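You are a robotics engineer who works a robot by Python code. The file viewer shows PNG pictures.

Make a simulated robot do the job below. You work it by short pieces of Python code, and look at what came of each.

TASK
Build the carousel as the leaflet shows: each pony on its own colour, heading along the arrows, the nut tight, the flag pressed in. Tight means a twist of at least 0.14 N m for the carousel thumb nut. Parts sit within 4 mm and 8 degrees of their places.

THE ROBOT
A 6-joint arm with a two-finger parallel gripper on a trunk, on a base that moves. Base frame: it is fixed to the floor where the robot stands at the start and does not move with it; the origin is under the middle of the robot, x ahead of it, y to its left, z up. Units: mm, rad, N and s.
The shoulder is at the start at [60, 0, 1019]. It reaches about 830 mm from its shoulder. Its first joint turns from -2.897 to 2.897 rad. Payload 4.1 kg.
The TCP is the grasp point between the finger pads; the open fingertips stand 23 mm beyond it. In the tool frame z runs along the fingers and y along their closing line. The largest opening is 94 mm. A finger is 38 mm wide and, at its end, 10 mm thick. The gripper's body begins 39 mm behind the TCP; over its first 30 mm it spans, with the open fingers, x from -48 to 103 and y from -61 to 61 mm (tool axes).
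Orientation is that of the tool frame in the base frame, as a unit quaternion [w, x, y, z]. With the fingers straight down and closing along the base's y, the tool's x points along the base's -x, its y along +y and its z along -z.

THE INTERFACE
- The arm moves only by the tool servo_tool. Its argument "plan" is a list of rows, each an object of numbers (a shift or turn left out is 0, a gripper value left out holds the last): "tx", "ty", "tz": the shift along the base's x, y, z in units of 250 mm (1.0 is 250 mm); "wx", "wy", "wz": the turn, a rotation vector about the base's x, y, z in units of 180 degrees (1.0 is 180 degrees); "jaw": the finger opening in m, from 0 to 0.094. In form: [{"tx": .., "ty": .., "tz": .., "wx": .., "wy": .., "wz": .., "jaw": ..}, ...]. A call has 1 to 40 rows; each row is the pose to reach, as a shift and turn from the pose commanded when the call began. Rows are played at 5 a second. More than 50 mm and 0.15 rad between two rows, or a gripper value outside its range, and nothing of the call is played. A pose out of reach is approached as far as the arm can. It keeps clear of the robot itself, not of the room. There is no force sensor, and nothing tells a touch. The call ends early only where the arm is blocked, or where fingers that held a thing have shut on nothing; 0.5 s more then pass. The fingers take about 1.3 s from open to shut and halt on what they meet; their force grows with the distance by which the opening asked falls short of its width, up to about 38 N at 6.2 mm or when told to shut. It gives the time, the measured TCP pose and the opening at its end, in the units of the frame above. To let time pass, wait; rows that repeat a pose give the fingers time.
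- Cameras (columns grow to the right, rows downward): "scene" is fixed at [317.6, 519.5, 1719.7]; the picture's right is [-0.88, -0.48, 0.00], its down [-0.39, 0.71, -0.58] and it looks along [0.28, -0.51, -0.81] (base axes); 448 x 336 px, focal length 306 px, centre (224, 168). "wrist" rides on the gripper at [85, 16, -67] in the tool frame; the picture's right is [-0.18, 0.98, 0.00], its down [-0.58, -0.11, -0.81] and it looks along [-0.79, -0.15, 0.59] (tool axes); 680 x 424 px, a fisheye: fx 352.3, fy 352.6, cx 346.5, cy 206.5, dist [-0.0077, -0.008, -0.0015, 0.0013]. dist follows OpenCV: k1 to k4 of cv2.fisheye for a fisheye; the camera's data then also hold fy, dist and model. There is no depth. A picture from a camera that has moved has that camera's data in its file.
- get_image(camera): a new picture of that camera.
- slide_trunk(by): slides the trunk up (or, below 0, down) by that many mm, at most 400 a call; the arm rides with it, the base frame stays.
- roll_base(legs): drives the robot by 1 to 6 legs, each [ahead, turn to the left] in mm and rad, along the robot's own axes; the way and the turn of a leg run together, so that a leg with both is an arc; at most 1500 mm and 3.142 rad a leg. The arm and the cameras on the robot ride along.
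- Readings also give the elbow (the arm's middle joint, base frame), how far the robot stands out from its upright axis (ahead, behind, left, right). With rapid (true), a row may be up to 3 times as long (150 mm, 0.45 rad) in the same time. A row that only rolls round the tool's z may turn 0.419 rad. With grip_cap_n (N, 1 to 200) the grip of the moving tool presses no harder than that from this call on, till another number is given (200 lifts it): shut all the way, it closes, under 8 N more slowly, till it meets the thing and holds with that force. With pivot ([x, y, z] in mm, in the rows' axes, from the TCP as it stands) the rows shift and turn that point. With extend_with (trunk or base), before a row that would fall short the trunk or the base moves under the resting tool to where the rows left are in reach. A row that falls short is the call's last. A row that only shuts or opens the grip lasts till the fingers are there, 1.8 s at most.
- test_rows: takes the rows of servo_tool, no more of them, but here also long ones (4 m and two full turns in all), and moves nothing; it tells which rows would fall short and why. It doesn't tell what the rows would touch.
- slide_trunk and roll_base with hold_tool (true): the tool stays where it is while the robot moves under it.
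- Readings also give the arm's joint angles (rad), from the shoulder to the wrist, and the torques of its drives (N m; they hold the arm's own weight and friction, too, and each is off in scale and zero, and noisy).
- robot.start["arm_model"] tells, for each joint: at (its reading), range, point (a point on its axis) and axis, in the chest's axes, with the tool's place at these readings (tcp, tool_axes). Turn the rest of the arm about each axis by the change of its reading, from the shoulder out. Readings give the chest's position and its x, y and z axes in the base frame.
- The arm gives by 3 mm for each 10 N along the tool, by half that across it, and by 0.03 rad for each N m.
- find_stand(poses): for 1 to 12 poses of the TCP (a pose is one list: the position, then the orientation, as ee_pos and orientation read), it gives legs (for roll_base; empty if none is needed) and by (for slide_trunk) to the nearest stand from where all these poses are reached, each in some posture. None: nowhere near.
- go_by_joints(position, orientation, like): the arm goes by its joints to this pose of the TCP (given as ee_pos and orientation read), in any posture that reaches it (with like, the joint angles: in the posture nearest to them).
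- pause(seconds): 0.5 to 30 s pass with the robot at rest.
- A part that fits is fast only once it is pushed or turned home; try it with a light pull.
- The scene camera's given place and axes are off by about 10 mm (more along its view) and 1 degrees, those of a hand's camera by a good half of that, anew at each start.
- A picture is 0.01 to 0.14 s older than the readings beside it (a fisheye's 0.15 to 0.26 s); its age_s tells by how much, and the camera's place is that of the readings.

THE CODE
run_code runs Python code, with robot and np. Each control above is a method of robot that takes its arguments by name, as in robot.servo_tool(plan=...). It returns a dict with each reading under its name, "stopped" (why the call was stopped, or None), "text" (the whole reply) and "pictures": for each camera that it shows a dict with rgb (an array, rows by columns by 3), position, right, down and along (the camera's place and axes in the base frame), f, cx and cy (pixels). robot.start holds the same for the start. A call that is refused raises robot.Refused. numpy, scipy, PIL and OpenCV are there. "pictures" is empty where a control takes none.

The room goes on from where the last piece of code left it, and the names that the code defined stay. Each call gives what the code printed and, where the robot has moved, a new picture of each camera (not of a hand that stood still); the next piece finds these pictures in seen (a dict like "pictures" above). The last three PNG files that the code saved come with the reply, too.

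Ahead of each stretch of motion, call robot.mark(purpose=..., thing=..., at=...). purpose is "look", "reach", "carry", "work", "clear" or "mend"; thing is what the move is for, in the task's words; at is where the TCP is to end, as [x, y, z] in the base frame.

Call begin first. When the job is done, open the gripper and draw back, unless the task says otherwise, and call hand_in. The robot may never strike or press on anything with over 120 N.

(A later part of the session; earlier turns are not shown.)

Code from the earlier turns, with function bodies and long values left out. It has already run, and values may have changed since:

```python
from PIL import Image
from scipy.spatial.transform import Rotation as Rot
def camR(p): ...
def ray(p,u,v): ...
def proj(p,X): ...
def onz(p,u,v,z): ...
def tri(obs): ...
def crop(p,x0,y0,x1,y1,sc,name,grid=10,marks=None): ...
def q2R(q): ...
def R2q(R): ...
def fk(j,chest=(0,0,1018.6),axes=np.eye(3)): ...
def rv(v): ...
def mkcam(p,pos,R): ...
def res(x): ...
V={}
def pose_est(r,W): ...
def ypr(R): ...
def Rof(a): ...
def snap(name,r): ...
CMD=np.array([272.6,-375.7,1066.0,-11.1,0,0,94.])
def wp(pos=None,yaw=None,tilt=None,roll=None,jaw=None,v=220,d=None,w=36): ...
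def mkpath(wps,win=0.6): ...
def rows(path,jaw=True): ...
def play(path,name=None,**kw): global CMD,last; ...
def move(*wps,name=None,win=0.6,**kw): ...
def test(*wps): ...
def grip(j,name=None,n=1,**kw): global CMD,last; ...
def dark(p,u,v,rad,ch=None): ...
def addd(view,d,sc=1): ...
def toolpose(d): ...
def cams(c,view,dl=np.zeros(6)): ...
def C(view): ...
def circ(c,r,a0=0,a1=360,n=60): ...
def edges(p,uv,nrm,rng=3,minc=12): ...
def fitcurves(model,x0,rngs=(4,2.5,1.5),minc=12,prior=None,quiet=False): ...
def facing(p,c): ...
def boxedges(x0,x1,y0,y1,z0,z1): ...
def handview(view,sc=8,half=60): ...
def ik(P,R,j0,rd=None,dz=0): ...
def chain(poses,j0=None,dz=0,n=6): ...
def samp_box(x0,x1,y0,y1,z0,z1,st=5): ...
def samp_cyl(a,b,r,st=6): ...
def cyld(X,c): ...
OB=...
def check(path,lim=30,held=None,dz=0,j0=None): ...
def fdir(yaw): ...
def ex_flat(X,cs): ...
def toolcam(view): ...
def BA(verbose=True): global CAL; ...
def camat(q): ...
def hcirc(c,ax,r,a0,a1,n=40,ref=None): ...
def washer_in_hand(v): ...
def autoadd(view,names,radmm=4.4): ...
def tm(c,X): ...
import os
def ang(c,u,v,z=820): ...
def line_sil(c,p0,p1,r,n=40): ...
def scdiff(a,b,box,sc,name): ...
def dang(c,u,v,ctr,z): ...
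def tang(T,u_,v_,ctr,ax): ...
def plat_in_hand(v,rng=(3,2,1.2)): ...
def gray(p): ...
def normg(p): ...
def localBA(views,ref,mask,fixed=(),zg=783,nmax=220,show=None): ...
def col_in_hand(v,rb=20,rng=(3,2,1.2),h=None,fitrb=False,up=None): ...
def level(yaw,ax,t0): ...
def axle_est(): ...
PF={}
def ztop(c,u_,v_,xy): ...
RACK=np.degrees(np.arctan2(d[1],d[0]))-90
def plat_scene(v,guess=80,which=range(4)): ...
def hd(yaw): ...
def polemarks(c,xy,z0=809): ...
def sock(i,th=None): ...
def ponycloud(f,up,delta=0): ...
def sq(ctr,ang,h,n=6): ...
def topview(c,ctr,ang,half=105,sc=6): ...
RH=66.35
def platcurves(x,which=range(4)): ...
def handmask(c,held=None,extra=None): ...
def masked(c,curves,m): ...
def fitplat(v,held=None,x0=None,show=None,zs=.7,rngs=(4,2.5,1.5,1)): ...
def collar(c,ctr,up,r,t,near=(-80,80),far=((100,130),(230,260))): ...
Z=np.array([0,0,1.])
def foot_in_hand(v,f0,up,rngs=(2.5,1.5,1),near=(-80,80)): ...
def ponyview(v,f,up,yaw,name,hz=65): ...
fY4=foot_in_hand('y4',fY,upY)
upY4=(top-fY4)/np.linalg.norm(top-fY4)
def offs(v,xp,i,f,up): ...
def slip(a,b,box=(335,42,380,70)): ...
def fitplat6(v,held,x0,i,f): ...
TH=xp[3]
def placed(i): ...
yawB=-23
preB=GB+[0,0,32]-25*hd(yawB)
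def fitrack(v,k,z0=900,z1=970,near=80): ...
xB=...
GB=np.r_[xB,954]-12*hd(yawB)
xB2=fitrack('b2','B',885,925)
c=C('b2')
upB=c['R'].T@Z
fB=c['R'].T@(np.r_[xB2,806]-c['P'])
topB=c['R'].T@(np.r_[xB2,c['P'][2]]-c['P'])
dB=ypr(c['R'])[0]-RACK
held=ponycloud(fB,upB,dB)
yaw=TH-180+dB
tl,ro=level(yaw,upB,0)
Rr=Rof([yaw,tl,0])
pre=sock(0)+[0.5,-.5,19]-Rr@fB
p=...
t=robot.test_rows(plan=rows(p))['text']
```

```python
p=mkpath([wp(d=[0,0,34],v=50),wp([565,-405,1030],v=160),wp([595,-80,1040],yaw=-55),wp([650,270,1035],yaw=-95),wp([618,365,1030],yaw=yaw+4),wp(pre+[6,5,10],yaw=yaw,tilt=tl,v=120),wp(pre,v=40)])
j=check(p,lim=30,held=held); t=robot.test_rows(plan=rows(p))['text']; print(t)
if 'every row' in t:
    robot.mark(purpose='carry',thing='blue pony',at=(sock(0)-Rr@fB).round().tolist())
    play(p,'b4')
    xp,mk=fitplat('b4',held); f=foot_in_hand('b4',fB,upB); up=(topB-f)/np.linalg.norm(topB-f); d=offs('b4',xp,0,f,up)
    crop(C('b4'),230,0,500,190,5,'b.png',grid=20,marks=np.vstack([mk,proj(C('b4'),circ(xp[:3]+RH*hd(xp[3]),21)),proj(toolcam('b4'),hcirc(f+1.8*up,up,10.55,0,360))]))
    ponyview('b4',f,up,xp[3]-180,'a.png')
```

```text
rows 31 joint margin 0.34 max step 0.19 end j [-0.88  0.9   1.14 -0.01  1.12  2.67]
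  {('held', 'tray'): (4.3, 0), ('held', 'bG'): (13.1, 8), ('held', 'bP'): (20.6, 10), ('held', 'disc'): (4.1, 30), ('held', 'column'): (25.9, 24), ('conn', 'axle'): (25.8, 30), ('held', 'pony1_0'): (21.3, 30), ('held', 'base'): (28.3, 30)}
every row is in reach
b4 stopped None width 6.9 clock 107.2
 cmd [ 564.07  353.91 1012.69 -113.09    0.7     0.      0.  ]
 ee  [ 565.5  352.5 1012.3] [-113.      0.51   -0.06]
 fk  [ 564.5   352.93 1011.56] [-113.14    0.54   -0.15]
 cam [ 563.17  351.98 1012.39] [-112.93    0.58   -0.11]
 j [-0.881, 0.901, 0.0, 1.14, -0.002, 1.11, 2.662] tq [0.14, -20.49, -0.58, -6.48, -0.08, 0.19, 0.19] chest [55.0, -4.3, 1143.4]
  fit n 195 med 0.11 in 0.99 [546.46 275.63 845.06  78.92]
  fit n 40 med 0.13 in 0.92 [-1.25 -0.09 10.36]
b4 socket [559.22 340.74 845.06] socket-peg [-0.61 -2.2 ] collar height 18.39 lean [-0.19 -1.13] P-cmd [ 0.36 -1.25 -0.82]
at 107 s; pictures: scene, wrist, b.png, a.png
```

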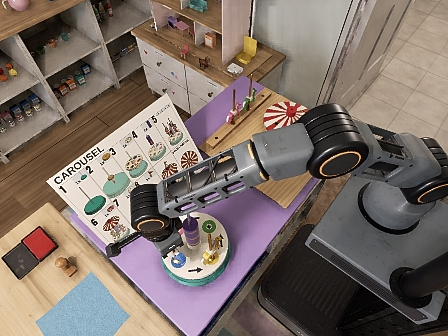

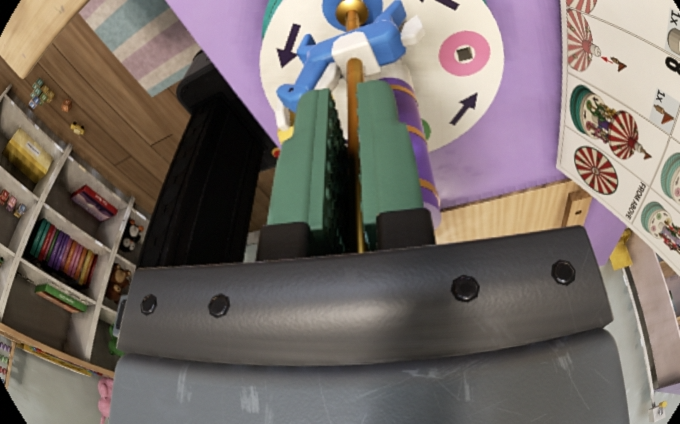

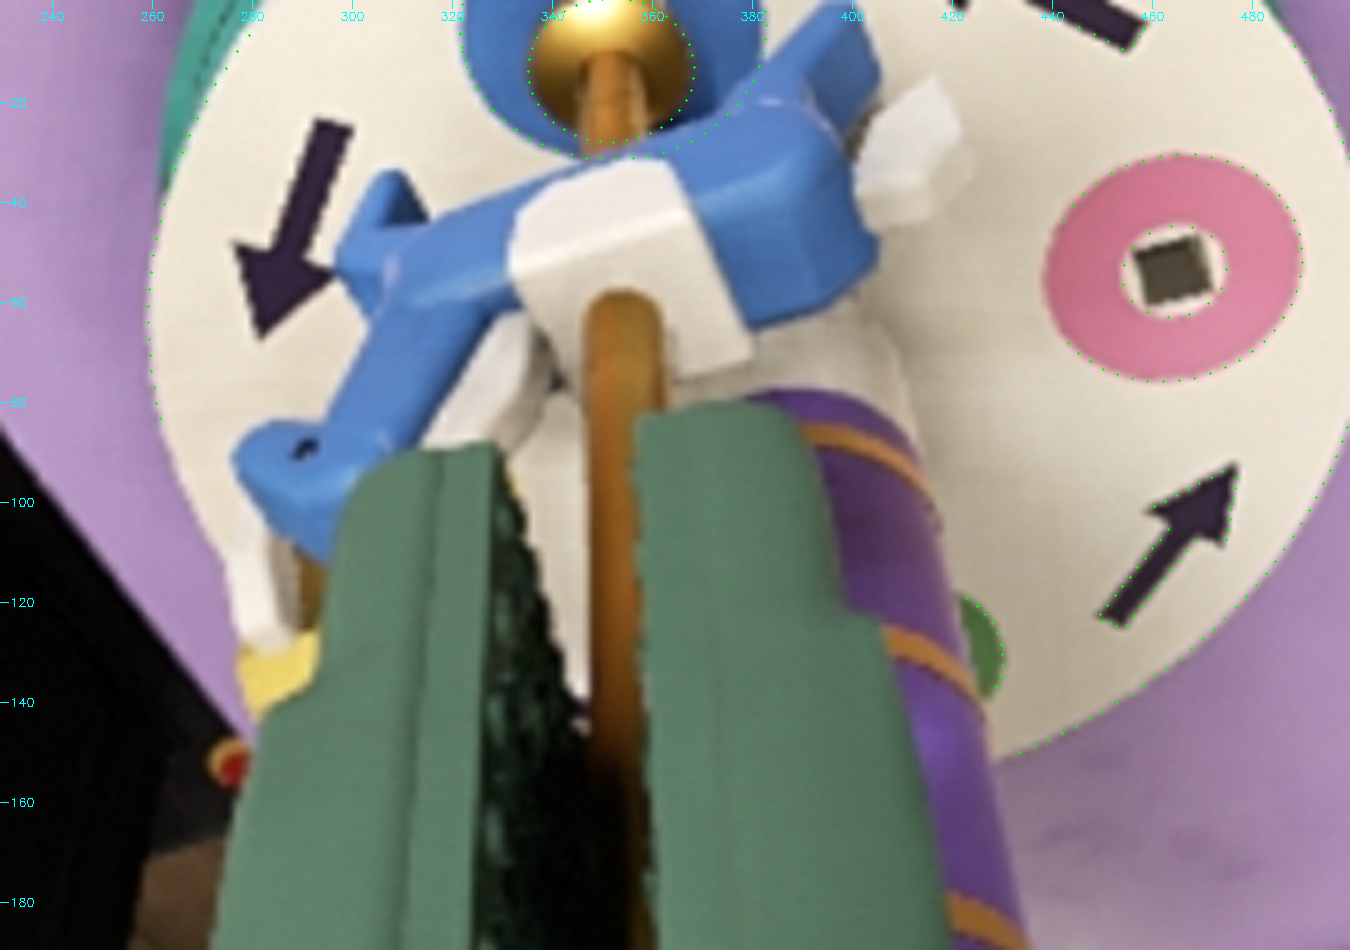

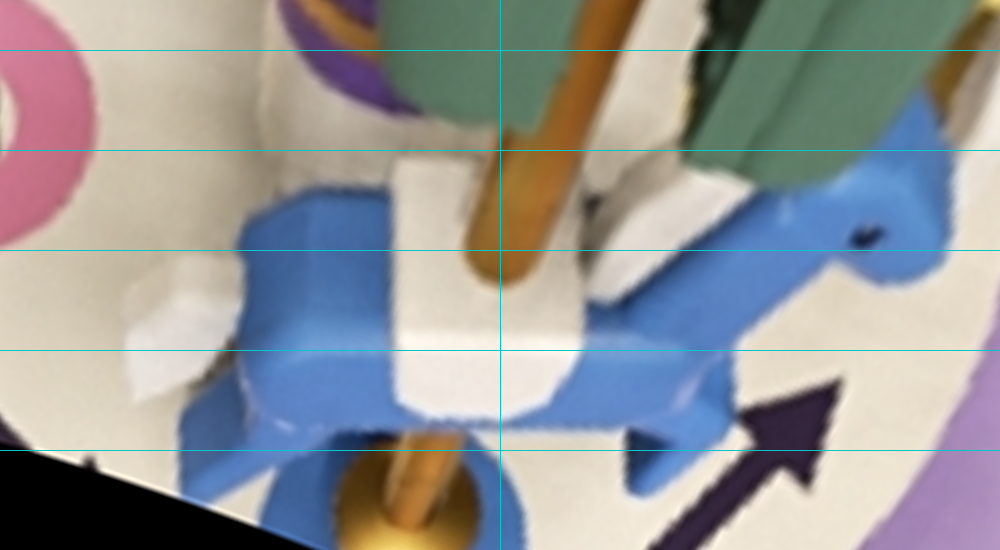

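```python
ims=[]
for v,ff,uu in (('y4',fY4,upY4),('b4',f,up),('b2',fB+[0,.71,0],upB)):
    T=toolcam(v); crop(T,332,0,376,46,14,'t.png',grid=5,marks=proj(T,np.vstack([hcirc(ff+1.8*uu,uu,10.55,0,360),hcirc(ff+4.5*uu,uu,4,-90,90,12,ref=[0,-1,0]),hcirc(ff+4.5*uu,uu,4,90,270,12,ref=[0,-1,0])]))); ims.append(np.array(Image.open('t.png')))
os.remove('t.png'); Image.fromarray(np.hstack(ims)).save('a.png')
T=toolcam('y4'); e1=np.cross([0,1.,0],upY4); e2=np.cross(upY4,e1)
fitcurves(lambda x:collar(T,fY4+x[0]*e1+x[1]*e2,upY4,x[2],1.8,near=(-80,-40),far=((95,140),(220,265)))+collar(T,fY4+x[0]*e1+x[1]*e2,upY4,x[2],1.8,near=(40,80),far=()),[0,0,10.5],rngs=(1.5,1),minc=8)
```

```text
fit n 90 med 0.19 in 0.9 [ 0.06 -0.02 10.45]
at 107 s; pictures: a.png
```

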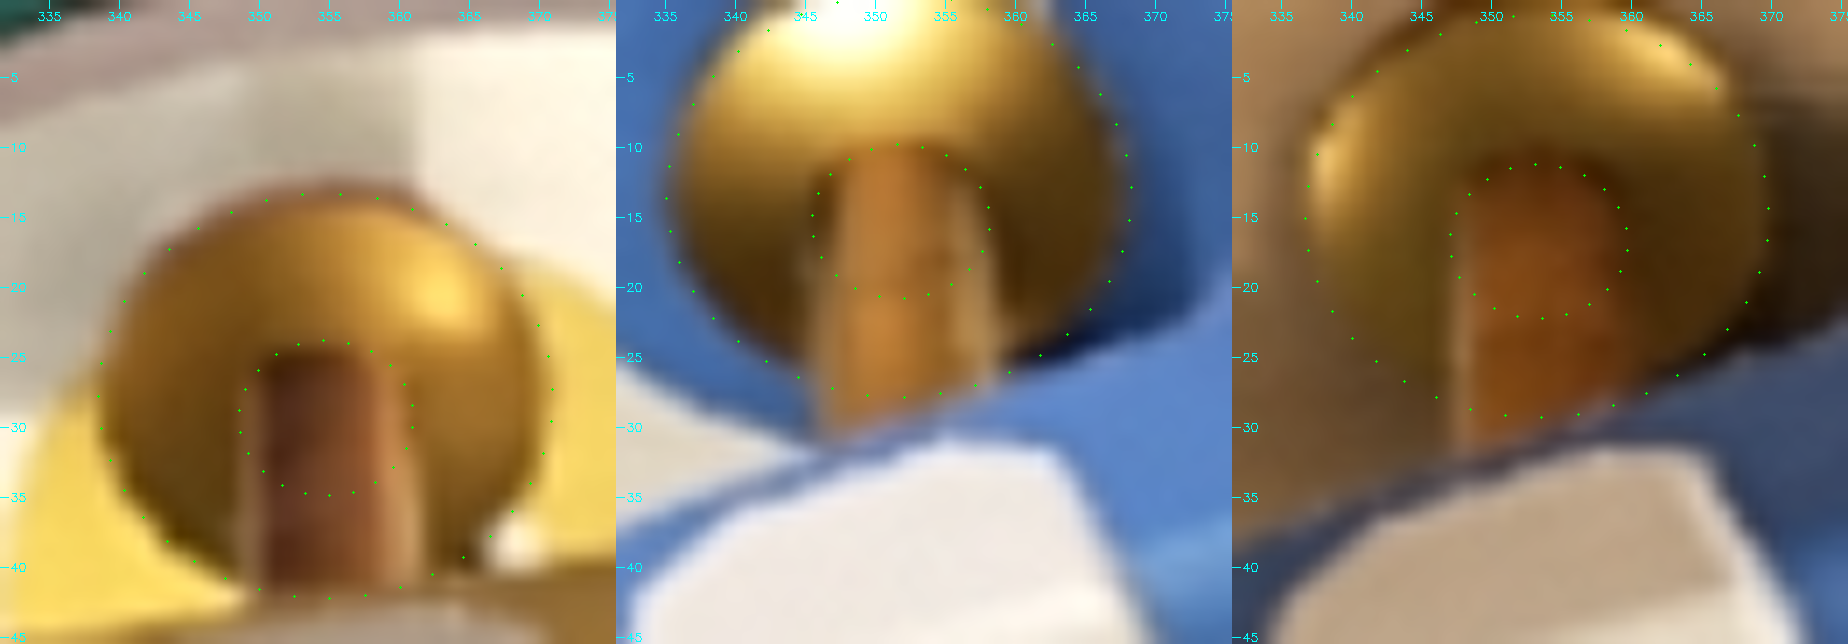

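```python
fB4=f.copy(); topB=topB+[.7,0,0]; upB4=(topB-f)/np.linalg.norm(topB-f); TH=xp[3]
move(wp(d=[-.55,-2.5,-2.7],v=8),name='b5',win=.4)
xp,mk=fitplat('b5',held,xp); foot_in_hand('b5',fB4,upB4); d=offs('b5',xp,0,fB4,upB4)
```

```text
b5 stopped None width 6.9 clock 108.4
 cmd [ 563.52  351.41 1009.99 -113.09    0.7     0.      0.  ]
 ee  [ 563.9  350.2 1008.4] [-113.      0.51   -0.06]
 fk  [ 565.2   351.26 1008.67] [-113.08    0.49   -0.13]
 cam [ 565.48  351.13 1009.07] [-113.      0.54   -0.22]
 j [-0.878, 0.902, 0.0, 1.147, -0.002, 1.101, 2.658] tq [0.34, -20.12, -0.41, -6.42, 0.0, 0.18, 0.14] chest [55.1, -4.2, 1143.4]
  fit n 199 med 0.19 in 0.98 [547.8  275.58 844.85  78.93]
  fit n 39 med 0.18 in 0.95 [ 0.04 -0.03 10.32]
b5 socket [560.54 340.69 844.85] socket-peg [ 0.19 -0.66] collar height 15.42 lean [ 0.01 -0.76] P-cmd [ 1.47 -0.38 -1.3 ]
at 108 s; pictures: scene, wrist
```

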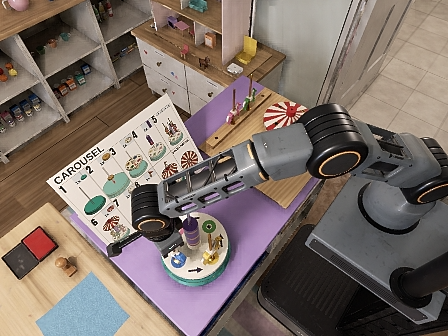

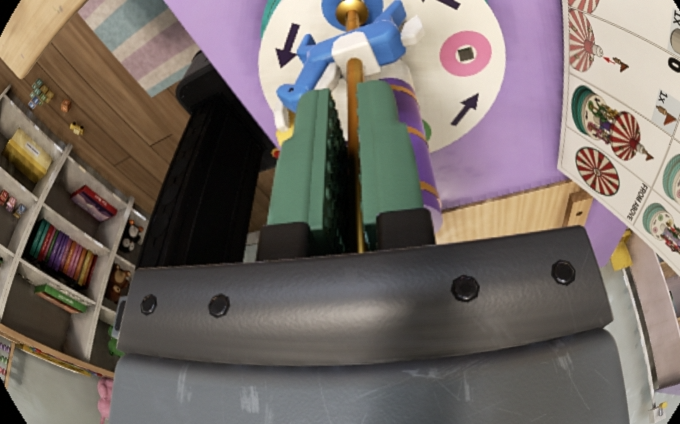

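```python
move(wp(d=[.3,-.6,-.5],v=5),wp(d=[0,0,-7],v=14),name='b6',win=.4)
xp,mk=fitplat('b6',held,xp); d=offs('b6',xp,0,fB4,upB4)
if -d[2]<9.2 and last['joint torques'][1]<V['b5']['r']['joint torques'][1]+1.5:
    move(wp(d=[0,0,d[2]-1.2],v=16),name='b7',win=.4)
    xp,mk=fitplat('b7',held,xp); d=offs('b7',xp,0,fB4,upB4); fitplat6('b7',held,xp,0,fB4); print(slip('b5','b7'))
```

```text
b6 stopped None width 6.9 clock 109.8
 cmd [ 563.82  350.81 1002.49 -113.09    0.7     0.      0.  ]
 ee  [ 563.3  351.  1002.1] [-113.      0.51   -0.06]
 fk  [ 563.35  351.13 1002.83] [-112.94    0.41   -0.03]
 cam [ 563.55  349.78 1002.2 ] [-112.98    0.59   -0.06]
 j [-0.88, 0.904, 0.0, 1.162, -0.003, 1.082, 2.658] tq [-0.11, -20.2, -0.2, -6.07, -0.13, 0.21, 0.17] chest [55.0, -4.2, 1143.4]
  fit n 203 med 0.18 in 0.98 [546.91 276.53 845.76  78.96]
b6 socket [559.62 341.65 845.76] socket-peg [0.6  0.52] collar height 8.36 lean [-0.16 -0.74] P-cmd [-0.44  0.03  0.06]
b7 stopped None width 6.9 clock 111.0
 cmd [ 563.82  350.81  992.93 -113.09    0.7     0.      0.  ]
 ee  [563.5 348.8 993.7] [-113.1     0.54   -0.22]
 fk  [564.1  350.58 993.57] [-112.96    0.53   -0.15]
 cam [563.74 350.07 992.99] [-113.02    0.58   -0.12]
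 j [-0.878, 0.922, 0.0, 1.159, -0.002, 1.07, 2.656] tq [0.13, -18.51, -0.62, -5.88, -0.24, 0.38, 0.25] chest [54.8, -4.3, 1143.5]
  fit n 215 med 0.1 in 0.98 [546.88 276.03 844.68  78.99]
b7 socket [559.55 341.16 844.68] socket-peg [0.36 0.77] collar height 0.38 lean [ 0.06 -0.72] P-cmd [ 0.09 -0.69  0.55]
  fit n 210 med 0.12 in 0.99 [546.78 276.05 844.59  79.17   0.19  -0.72]
    b7 collar above disc 0.26
(0.998, array([0.03, 0.02]))
at 111 s; pictures: scene, wrist
```

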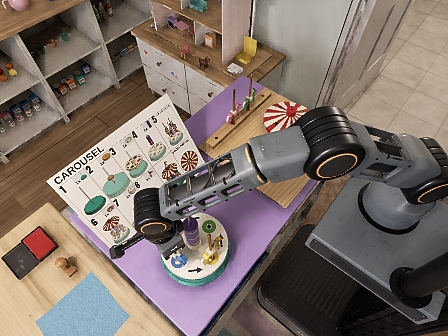

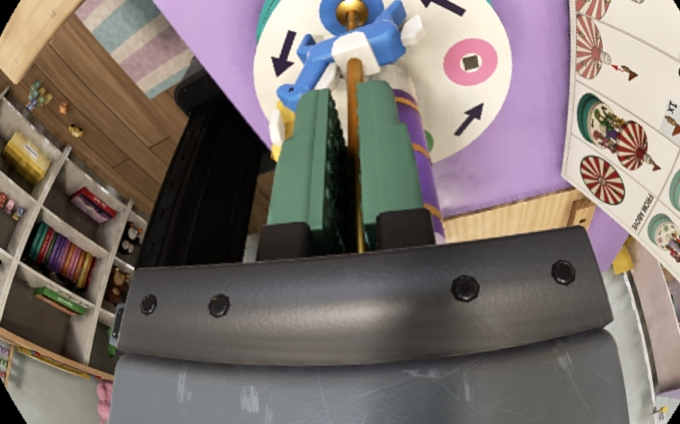

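```python
robot.mark(purpose='clear',thing='blue pony',at=[567,358,1100])
grip(30,name='b8'); TH=xp[3]; placed(0)
PF['P'][:2]=[678.3,-225]
GP=np.r_[PF['P'][:2],955]-8*hd(RACK); preP=GP+[0,0,32]-25*hd(RACK)
p=mkpath([wp(d=-8*hd(CMD[3])+[0,0,70],v=130),wp([590,330,1108],yaw=-106),wp([625,100,1085],yaw=-62),wp(preP+[-18,60,35],yaw=RACK,tilt=-4),wp(preP,v=120)])
j=check(p,lim=30); t=robot.test_rows(plan=rows(np.vstack([p,[np.r_[GP,RACK,-4,0,30]]])))['text']; print(t)
```

```text
b8 stopped None width 30.1 clock 111.9
 cmd [ 563.82  350.81  992.93 -113.09    0.7     0.     30.  ]
 ee  [562.8 349.8 992.9] [-113.1     0.57    0.03]
 fk  [563.63 350.88 991.78] [-113.12    0.61   -0.02]
 cam [562.46 349.71 993.07] [-113.08    0.59    0.07]
 j [-0.88, 0.923, 0.0, 1.162, -0.005, 1.066, 2.662] tq [-0.33, -19.66, -0.71, -5.94, -0.14, 0.21, 0.23] chest [55.0, -4.2, 1143.4]
rows 24 joint margin 0.34 max step 0.20 end j [ 0.17  0.93  1.17 -0.01  1.11 -0.16]
  {('body', 'pole0'): (16.3, 0), ('conn', 'axle'): (23.3, 0), ('conn', 'pole0'): (24.5, 0), ('fing', 'pole0'): (9.3, 2), ('fing', 'axle'): (25.5, 6), ('fing', 'pP'): (16.1, 23)}
every row is in reach
at 112 s; pictures: scene, wrist
```

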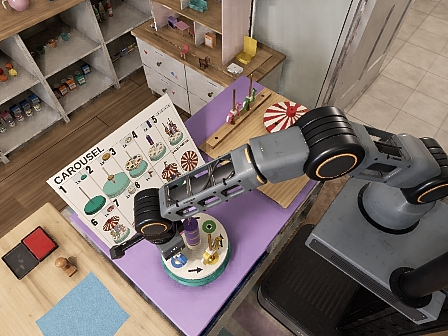

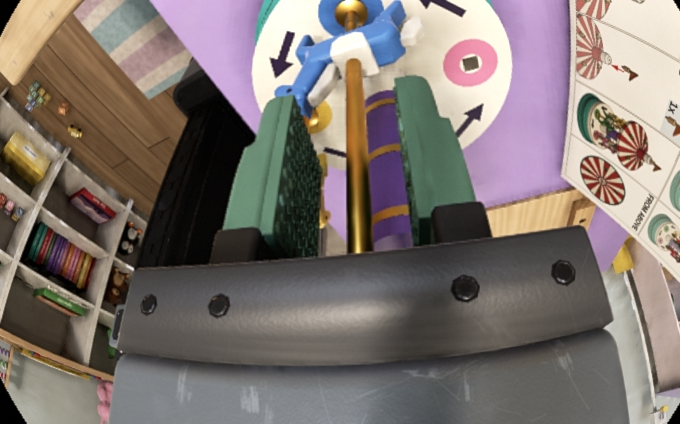

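```python
p=mkpath([wp(d=-8*hd(CMD[3])+[0,0,70],v=130),wp([590,330,1108],yaw=-106),wp([625,100,1085],yaw=-62),wp(preP+[-18,60,35],yaw=RACK,tilt=-4),wp(preP,v=120),wp(GP,v=55,jaw=24)])
check(p,lim=15)
robot.mark(purpose='reach',thing='pink pony',at=GP.round().tolist())
play(p,'k1'); xK=fitrack('k1','P',885,925)
```

```text
rows 27 joint margin 0.34 max step 0.20 end j [ 0.16  1.08  0.98 -0.01  1.15 -0.15]
  {('fing', 'pole0'): (9.1, 2), ('fing', 'pP'): (7.3, 26), ('body', 'pP'): (13.4, 26)}
k1 stopped None width 25.6 clock 117.8
 cmd [ 670.45 -223.46  955.    -11.09   -4.      0.     24.  ]
 ee  [ 671.7 -223.8  953.9] [-11.02  -4.04   0.07]
 fk  [ 670.74 -223.16  954.29] [-11.15  -4.     0.16]
 cam [ 669.26 -224.5   954.26] [-11.06  -4.03   0.13]
 j [0.159, 1.082, 0.0, 0.981, -0.009, 1.148, -0.155] tq [0.04, -21.0, -0.51, -6.53, -0.08, 0.33, 0.23] chest [54.9, -4.4, 1143.4]
  fit n 133 med 0.22 in 0.84 [ 678.29 -225.37    4.06]
P [-0.01 -0.37] pole in tool at TCP level [-7.84 -0.31 -0.55]
at 118 s; pictures: scene, wrist, a.png
```

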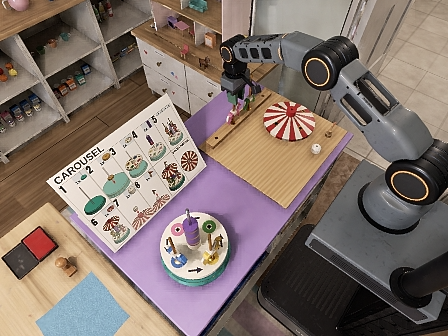

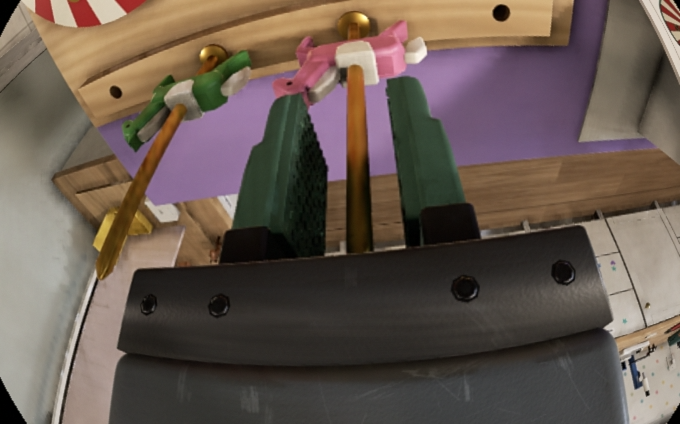

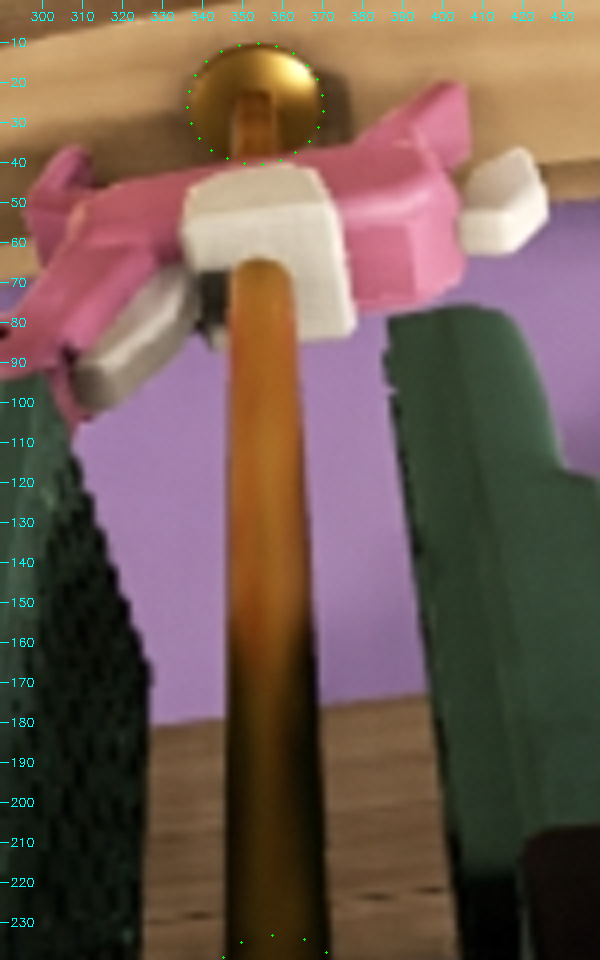

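```python
def rows(path,jaw=True):
    Rc=Rof(CMD[3:6]); pl=[]; prev=np.zeros(3)
    usej=jaw and np.abs(path[:,6]-CMD[6]).max()>1e-6
    for q in path:
        t=(q[:3]-CMD[:3])/250; w=Rot.from_matrix(Rof(q[3:6])@Rc.T).as_rotvec()/np.pi; n=np.linalg.norm(w)
        if n>1e-6:
            w2=w*(n-2)/n
            if np.linalg.norm(w2-prev)<np.linalg.norm(w-prev): w=w2
        prev=w
        d=dict(tx=float(t[0]),ty=float(t[1]),tz=float(t[2]),wx=float(w[0]),wy=float(w[1]),wz=float(w[2]))
        if usej: d['jaw']=float(np.clip(q[6],0,94)/1000)
        pl.append(d)
    return pl
grip(0,name='k2')
c=C('k1'); upK=c['R'].T@Z; fK=c['R'].T@(np.r_[xK,806]-c['P']); topK=c['R'].T@(np.r_[xK,c['P'][2]]-c['P']); fK[1]=0; topK[1]=0; upK[1]=0
dK=ypr(c['R'])[0]-RACK; print(fK,upK,dK)
held=ponycloud(fK,upK,dK); OB.pop('pP'); OB.pop('bP')
yaw=min(TH+90+dK,CMD[3]+179.9); tl,ro=level(yaw,upK,0); Rr=Rof([yaw,tl,0])
pre=sock(3)+[0.3,-1,19]-Rr@fK
p=mkpath([wp(d=[0,0,36],v=50),wp([648,-160,1030],yaw=0,v=160),wp([640,150,1035],yaw=yaw-14,w=41),wp(pre+[6,-20,10],yaw=yaw,tilt=tl,v=160),wp(pre,v=60)])
j=check(p,lim=35,held=held); t=robot.test_rows(plan=rows(p))['text']; print(t)
if 'every row' in t:
    robot.mark(purpose='carry',thing='pink pony',at=(sock(3)-Rr@fK).round().tolist())
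    play(p,'k3')
    xp,mk=fitplat('k3',held); f=foot_in_hand('k3',fK,upK); up=(topK-f)/np.linalg.norm(topK-f); d=offs('k3',xp,3,f,up)
    crop(C('k3'),230,0,500,190,5,'b.png',grid=20,marks=np.vstack([mk,proj(C('k3'),circ(xp[:3]+RH*hd(xp[3]+270),21)),proj(toolcam('k3'),hcirc(f+1.8*up,up,10.55,0,360))]))
    ponyview('k3',f,up,xp[3]+90,'a.png')
```

```text
k2 stopped None width 7.0 clock 118.7
 cmd [ 670.45 -223.46  955.    -11.09   -4.      0.      0.  ]
 ee  [ 671.9 -223.9  954. ] [-11.02  -4.04   0.07]
 fk  [ 671.36 -223.52  954.9 ] [-11.12  -3.9    0.09]
 cam [ 669.48 -224.54  954.29] [-11.06  -4.01   0.12]
 j [0.159, 1.082, 0.0, 0.979, -0.01, 1.148, -0.155] tq [-0.01, -21.26, -0.43, -6.5, -0.07, 0.34, 0.2] chest [55.0, -4.4, 1143.4]
[-18.23   0.   147.29] [ 0.07  0.   -1.  ] -0.0032314343541202106
rows 33 joint margin 0.58 max step 0.12 end j [-0.71  0.84  1.25 -0.05  1.   -2.4 ]
  {('held', 'tray'): (5.5, 0), ('held', 'bG'): (15.7, 0), ('held', 'disc'): (4.1, 32), ('conn', 'axle'): (19.0, 32), ('held', 'base'): (28.3, 32), ('held', 'pony0_0'): (22.2, 32)}
every row is in reach
k3 stopped None width 7.0 clock 125.7
 cmd [ 619.23  262.54 1012.51  168.81   -4.02    0.      0.  ]
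 ee  [ 618.8  260.9 1012.4] [168.75  -4.04   0.06]
 fk  [ 618.49  261.78 1012.27] [168.83  -4.12   0.02]
 cam [ 616.84  260.75 1012.5 ] [168.77  -4.09   0.02]
 j [-0.712, 0.838, 0.0, 1.255, -0.056, 0.995, -2.4] tq [0.28, -20.07, -0.47, -6.19, -0.1, 0.14, 0.23] chest [54.9, -4.2, 1143.4]
  fit n 184 med 0.2 in 0.93 [545.43 277.37 845.4   78.74]
  fit n 49 med 0.23 in 0.88 [-0.46 -0.08 10.66]
k3 socket [610.5  264.41 845.4 ] socket-peg [-0.7   1.61] collar height 18.72 lean [-0.43  0.08] P-cmd [-1.01 -1.14 -0.16]
at 126 s; pictures: scene, wrist, b.png, a.png
```

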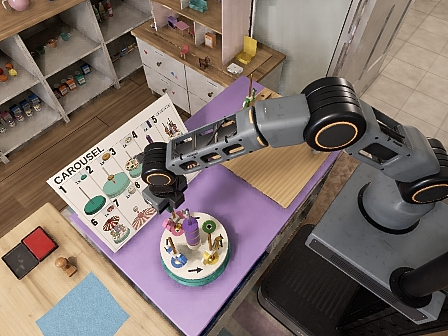

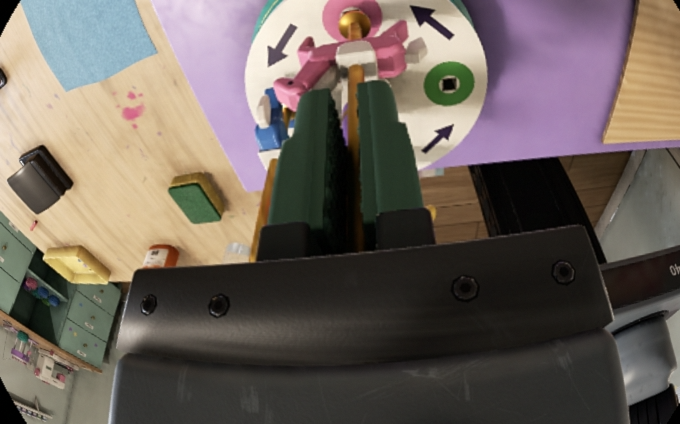

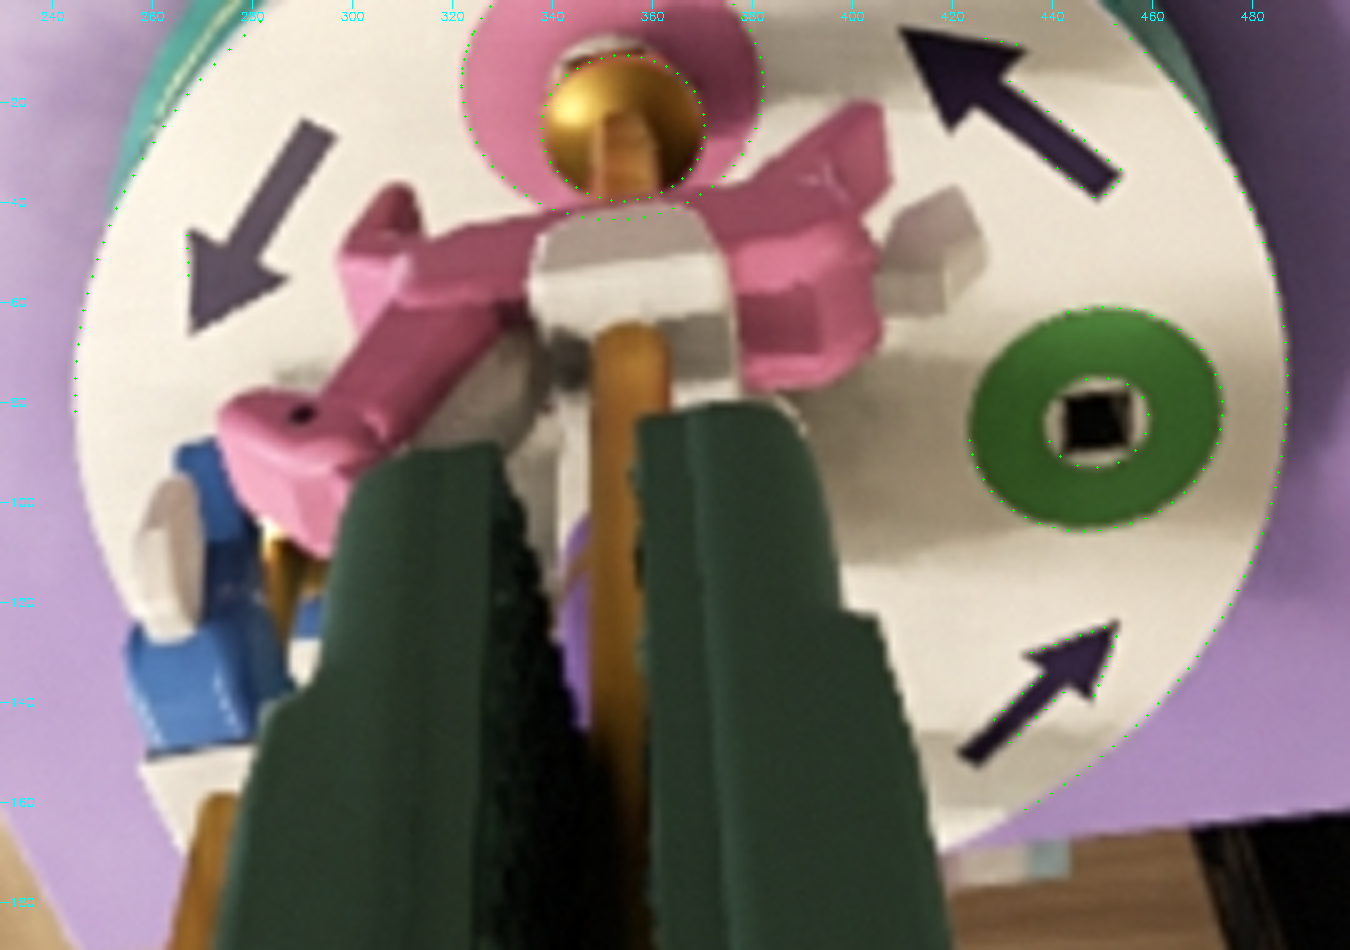

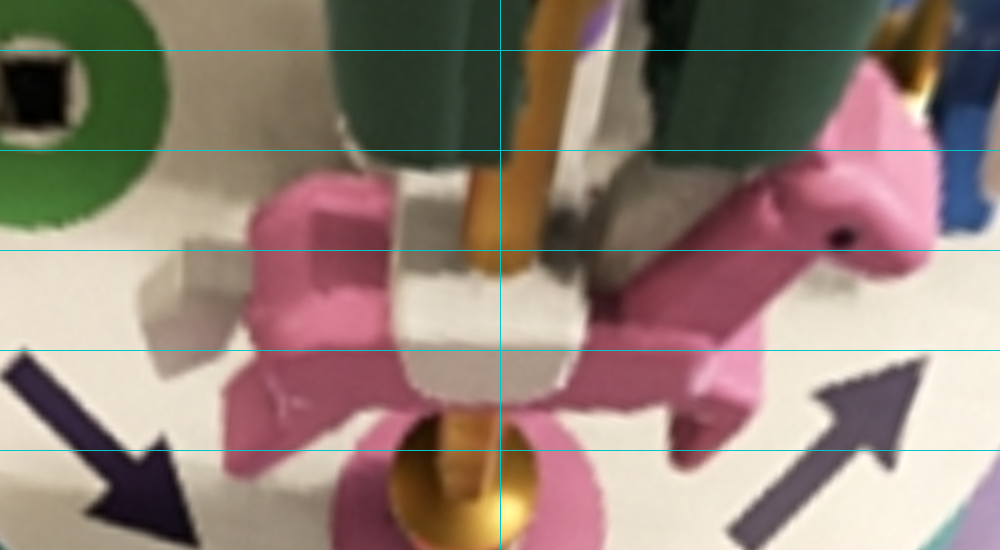

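```python
fK3=f.copy(); upK3=up.copy(); TH=xp[3]
move(wp(d=[-1.4,1.1,-3.2],v=8),name='k4',win=.4)
xp,mk=fitplat('k4',held,xp); foot_in_hand('k4',fK3,upK3); d=offs('k4',xp,3,fK3,upK3)
```

```text
k4 stopped None width 7.0 clock 127.1
 cmd [ 617.83  263.64 1009.31  168.81   -4.02    0.      0.  ]
 ee  [ 618.1  263.  1009.2] [168.63  -4.15   0.05]
 fk  [ 618.5   264.41 1008.67] [168.78  -4.07   0.04]
 cam [ 618.07  264.01 1009.36] [168.81  -3.98   0.03]
 j [-0.716, 0.848, 0.0, 1.248, -0.056, 0.993, -2.395] tq [0.03, -19.1, -0.47, -7.03, -0.15, 0.04, 0.2] chest [55.0, -4.2, 1143.4]
  fit n 189 med 0.2 in 0.97 [546.05 276.72 845.07  78.75]
  fit n 45 med 0.2 in 0.8 [ 0.29  0.09 10.56]
k4 socket [611.12 263.77 845.07] socket-peg [-0.11 -1.68] collar height 15.63 lean [-0.38  0.08] P-cmd [ 0.51  0.41 -0.39]
at 127 s; pictures: scene, wrist
```

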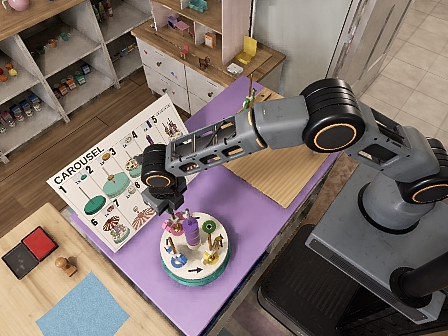

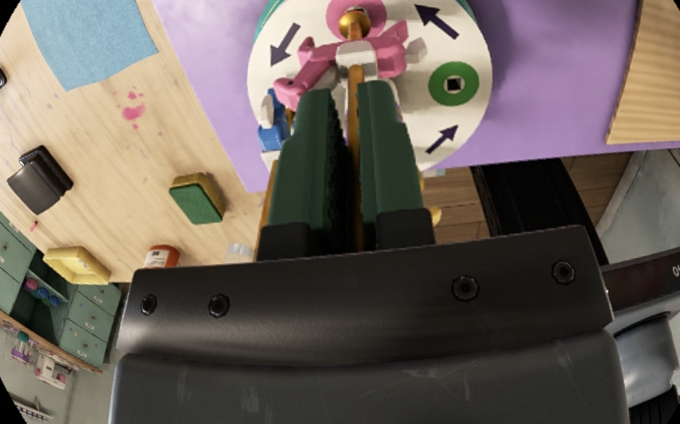

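```python
move(wp(d=[.1,-1.55,-.8],v=5),wp(d=[0,0,-6.5],v=14),name='k5',win=.4)
xp,mk=fitplat('k5',held,xp); d=offs('k5',xp,3,fK3,upK3)
if -d[2]<9.4 and last['joint torques'][1]<-18.5:
    move(wp(d=[0,0,d[2]-1.0],v=16),name='k6',win=.4)
    xp,mk=fitplat('k6',held,xp); d=offs('k6',xp,3,fK3,upK3); fitplat6('k6',held,xp,3,fK3); print(slip('k4','k6'))
```

```text
k5 stopped None width 7.0 clock 128.7
 cmd [ 617.93  262.09 1002.01  168.81   -4.02    0.      0.  ]
 ee  [ 618.2  260.1 1002.7] [168.62  -4.26  -0.08]
 fk  [ 617.74  261.11 1001.59] [168.68  -4.31  -0.11]
 cam [ 616.73  261.3  1001.12] [168.81  -4.24  -0.09]
 j [-0.712, 0.848, 0.0, 1.271, -0.058, 0.965, -2.395] tq [0.0, -19.52, -0.43, -5.84, -0.17, 0.35, 0.18] chest [55.1, -4.2, 1143.4]
  fit n 190 med 0.21 in 0.94 [546.22 276.47 844.51  78.01]
k5 socket [611.12 262.68 844.51] socket-peg [-0.08  0.08] collar height 8.97 lean [-0.8  -0.07] P-cmd [-0.3  -1.14 -0.29]
k6 stopped None width 7.0 clock 130.1
 cmd [617.93 262.09 992.04 168.81  -4.02   0.     0.  ]
 ee  [617.9 259.7 994.6] [168.76  -3.83   0.31]
 fk  [619.17 260.5  993.83] [168.75  -3.95   0.22]
 cam [617.36 260.5  993.87] [168.77  -3.88   0.11]
 j [-0.71, 0.871, 0.0, 1.255, -0.058, 0.967, -2.398] tq [-0.37, -15.6, -0.46, -4.58, 0.1, 0.16, 0.14] chest [54.6, -4.5, 1143.5]
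  fit n 194 med 0.18 in 0.96 [545.95 276.05 845.59  77.48]
k6 socket [610.73 261.67 845.59] socket-peg [-0.19  0.33] collar height 0.21 lean [-0.04  0.33] P-cmd [ 0.63 -1.75  1.96]
  fit n 195 med 0.18 in 0.94 [545.98 276.11 845.56  77.62  -0.44  -0.18]
    k6 collar above disc 0.06
(0.996, array([ 0.04, -0.12]))
at 130 s; pictures: scene, wrist
```

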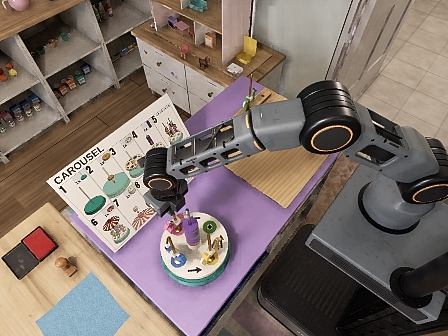

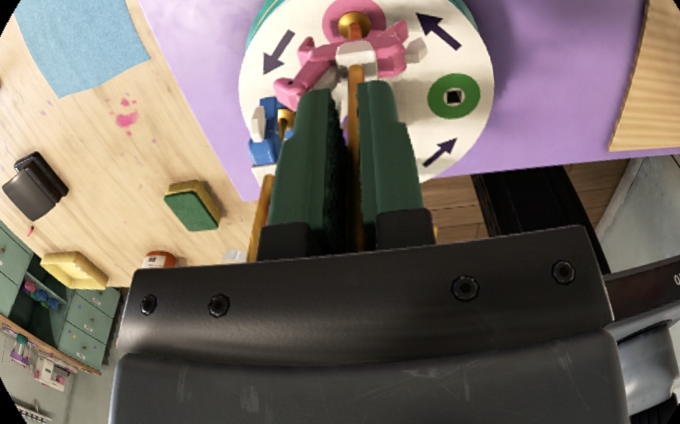

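```python
robot.mark(purpose='clear',thing='pink pony',at=[640,257,1060])
grip(30,name='k7'); TH=xp[3]; placed(3)
PF['G'][:2]=[658.9,-323.4]
GG=np.r_[PF['G'][:2],955]-10*hd(RACK); preG=GG+[0,0,32]-25*hd(RACK)
p=mkpath([wp(d=-24*hd(CMD[3])+[0,0,68],v=120),wp([645,190,1085],yaw=150,w=41),wp(preG+[-10,60,35],yaw=RACK,tilt=-3,w=41),wp(preG,v=120),wp(GG,v=55,jaw=24)])
check(p,lim=25); t=robot.test_rows(plan=rows(p))['text']; print(t)
if 'every row' in t:
    robot.mark(purpose='reach',thing='green pony',at=GG.round().tolist())
    play(p,'g1'); xG=fitrack('g1','G',885,925)
```

```text
k7 stopped None width 30.4 clock 130.9
 cmd [617.93 262.09 992.04 168.81  -4.02   0.    30.  ]
 ee  [618.  260.5 990.4] [168.75  -4.15   0.05]
 fk  [617.98 261.36 990.79] [168.78  -4.06   0.09]
 cam [618.15 260.88 991.6 ] [168.77  -4.02   0.01]
 j [-0.712, 0.871, 0.0, 1.264, -0.058, 0.955, -2.396] tq [-0.01, -20.14, -0.39, -5.82, -0.17, 0.06, 0.22] chest [54.8, -4.4, 1143.3]
rows 35 joint margin 0.59 max step 0.11 end j [ 0.32  1.17  0.81 -0.02  1.21 -0.31]
  {('body', 'pole3'): (14.3, 0), ('conn', 'axle'): (18.1, 0), ('conn', 'pole3'): (25.0, 0), ('fing', 'pole3'): (10.7, 3), ('fing', 'pG'): (7.4, 34), ('body', 'pG'): (13.4, 34), ('conn', 'pG'): (23.2, 34)}
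every row is in reach
g1 stopped None width 24.3 clock 138.2
 cmd [ 649.09 -321.48  955.    -11.09   -3.      0.     24.  ]
 ee  [ 650.3 -322.2  955.8] [-11.02  -2.99  -0.06]
 fk  [ 649.91 -322.    954.49] [-11.15  -3.07  -0.07]
 cam [ 649.2  -322.7   954.88] [-11.11  -2.97  -0.01]
 j [0.319, 1.176, 0.0, 0.798, -0.019, 1.218, -0.312] tq [0.04, -21.97, -0.56, -6.51, -0.1, 0.29, 0.13] chest [55.1, -4.4, 1143.4]
  fit n 133 med 0.19 in 0.82 [ 660.29 -323.76    4.09]
G [ 1.39 -0.36] pole in tool at TCP level [-10.54   0.46  -0.56]
at 138 s; pictures: scene, wrist, a.png
```

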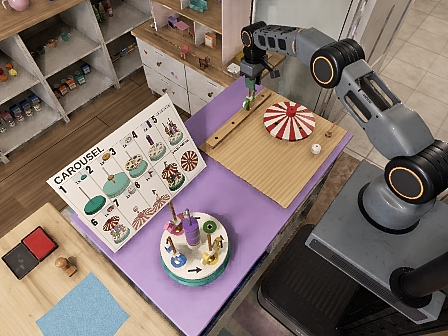

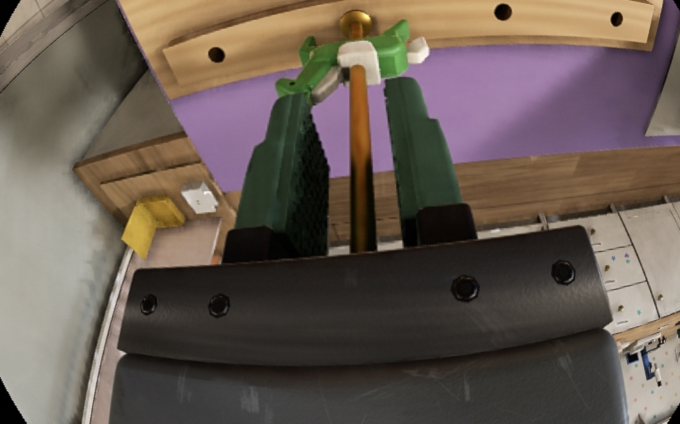

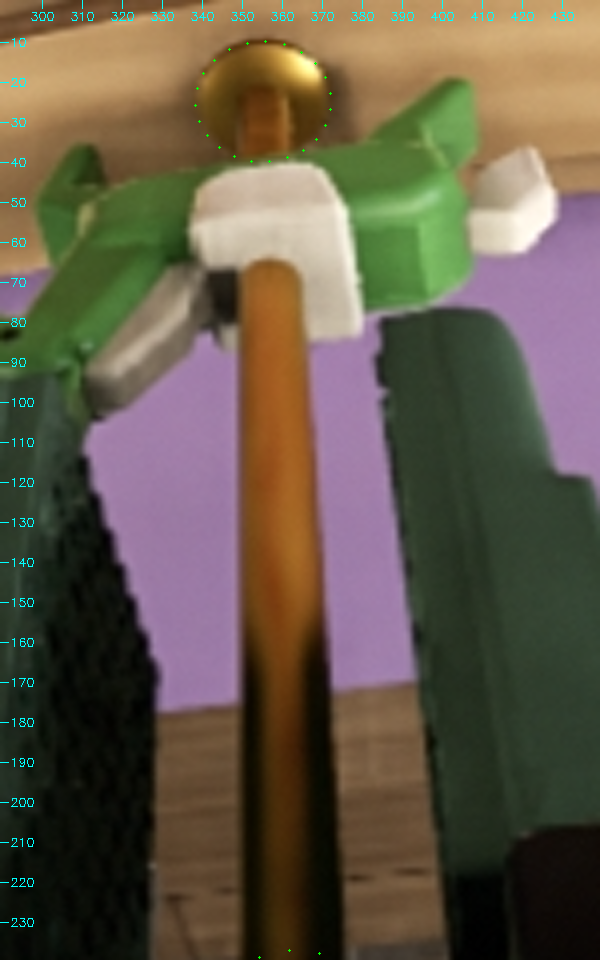

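```python
grip(0,name='g2')
c=C('g1'); upG=c['R'].T@Z; fG=c['R'].T@(np.r_[xG,806]-c['P']); topG=c['R'].T@(np.r_[xG,c['P'][2]]-c['P']); fG[1]=0; topG[1]=0; upG[1]=0
dG=ypr(c['R'])[0]-RACK; print(fG,upG,dG)
cs=dict(C('S')); cs['rgb']=V['g1']['S']['rgb']; uu=dark(cs,*proj(cs,sock(2)),3); X=onz(cs,*uu,845.3); print('platform angle by scene',np.degrees(np.arctan2(X[1]-278,X[0]-545.6))+180,TH)
held=ponycloud(fG,upG,dG); OB.pop('pG'); OB.pop('bG')
yaw=TH+dG; tl,ro=level(yaw,upG,0); Rr=Rof([yaw,tl,0])
pre=sock(2)+[0.3,-.7,18]-Rr@fG
p=mkpath([wp(d=[0,0,36],v=50),wp([610,-230,1030],yaw=2),wp(pre-75*hd(yaw)+[0,0,15],yaw=yaw,tilt=tl),wp(pre-12*hd(yaw)+[0,0,6],v=140),wp(pre,v=45)])
j=check(p,lim=35,held=held); t=robot.test_rows(plan=rows(p))['text']; print(t)
if 'every row' in t:
    robot.mark(purpose='carry',thing='green pony',at=(sock(2)-Rr@fG).round().tolist())
    play(p,'g3')
    xp,mk=fitplat('g3',held); f=foot_in_hand('g3',fG,upG); up=(topG-f)/np.linalg.norm(topG-f); d=offs('g3',xp,2,f,up)
    crop(C('g3'),230,0,500,190,5,'b.png',grid=20,marks=np.vstack([mk,proj(C('g3'),circ(xp[:3]+RH*hd(xp[3]+180),21)),proj(toolcam('g3'),hcirc(f+1.8*up,up,10.55,0,360))]))
    ponyview('g3',f,up,xp[3],'a.png')
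```

```text
g2 stopped None width 7.3 clock 139.2
 cmd [ 649.09 -321.48  955.    -11.09   -3.      0.      0.  ]
 ee  [ 650.1 -322.2  955.6] [-11.02  -3.     0.06]
 fk  [ 649.83 -322.    954.55] [-11.15  -3.06  -0.07]
 cam [ 649.01 -322.66  954.68] [-11.11  -2.97   0.02]
 j [0.319, 1.176, 0.0, 0.798, -0.019, 1.218, -0.312] tq [0.25, -22.24, -0.55, -6.1, -0.11, 0.35, 0.18] chest [55.0, -4.4, 1143.4]
[-18.4    0.   148.06] [ 0.05  0.   -1.  ] -0.02194644763994269
platform angle by scene 78.18726592307034 77.48189901498512
rows 24 joint margin 0.65 max step 0.18 end j [-0.69  0.57  1.72 -0.05  0.88 -0.82]
  {('held', 'tray'): (4.9, 0), ('held', 'disc'): (3.1, 23), ('held', 'base'): (27.3, 23), ('conn', 'axle'): (22.7, 23), ('held', 'pony1_2'): (21.4, 23), ('held', 'pony3_0'): (21.3, 23)}
every row is in reach
g3 stopped None width 7.3 clock 144.3
 cmd [ 529.71  201.95 1012.13   77.46   -3.03    0.      0.  ]
 ee  [ 530.   200.2 1011.4] [77.25 -3.11  0.14]
 fk  [ 529.1   202.16 1010.66] [77.28 -3.21  0.23]
 cam [ 529.48  202.24 1010.9 ] [77.33 -3.15  0.12]
 j [-0.693, 0.578, 0.0, 1.723, -0.051, 0.881, -0.817] tq [0.18, -15.94, -0.56, -5.3, -0.13, 0.28, 0.17] chest [55.0, -4.2, 1143.4]
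  fit n 77 med 0.23 in 0.9 [546.34 278.09 843.93  77.21]
  fit n 53 med 0.15 in 0.92 [-1.79 -0.05 10.71]
g3 socket [531.66 213.39 843.93] socket-peg [0.93 3.49] collar height 18.08 lean [0.59 1.36] P-cmd [-0.36 -0.17 -1.27]
at 144 s; pictures: scene, wrist, b.png, a.png
```

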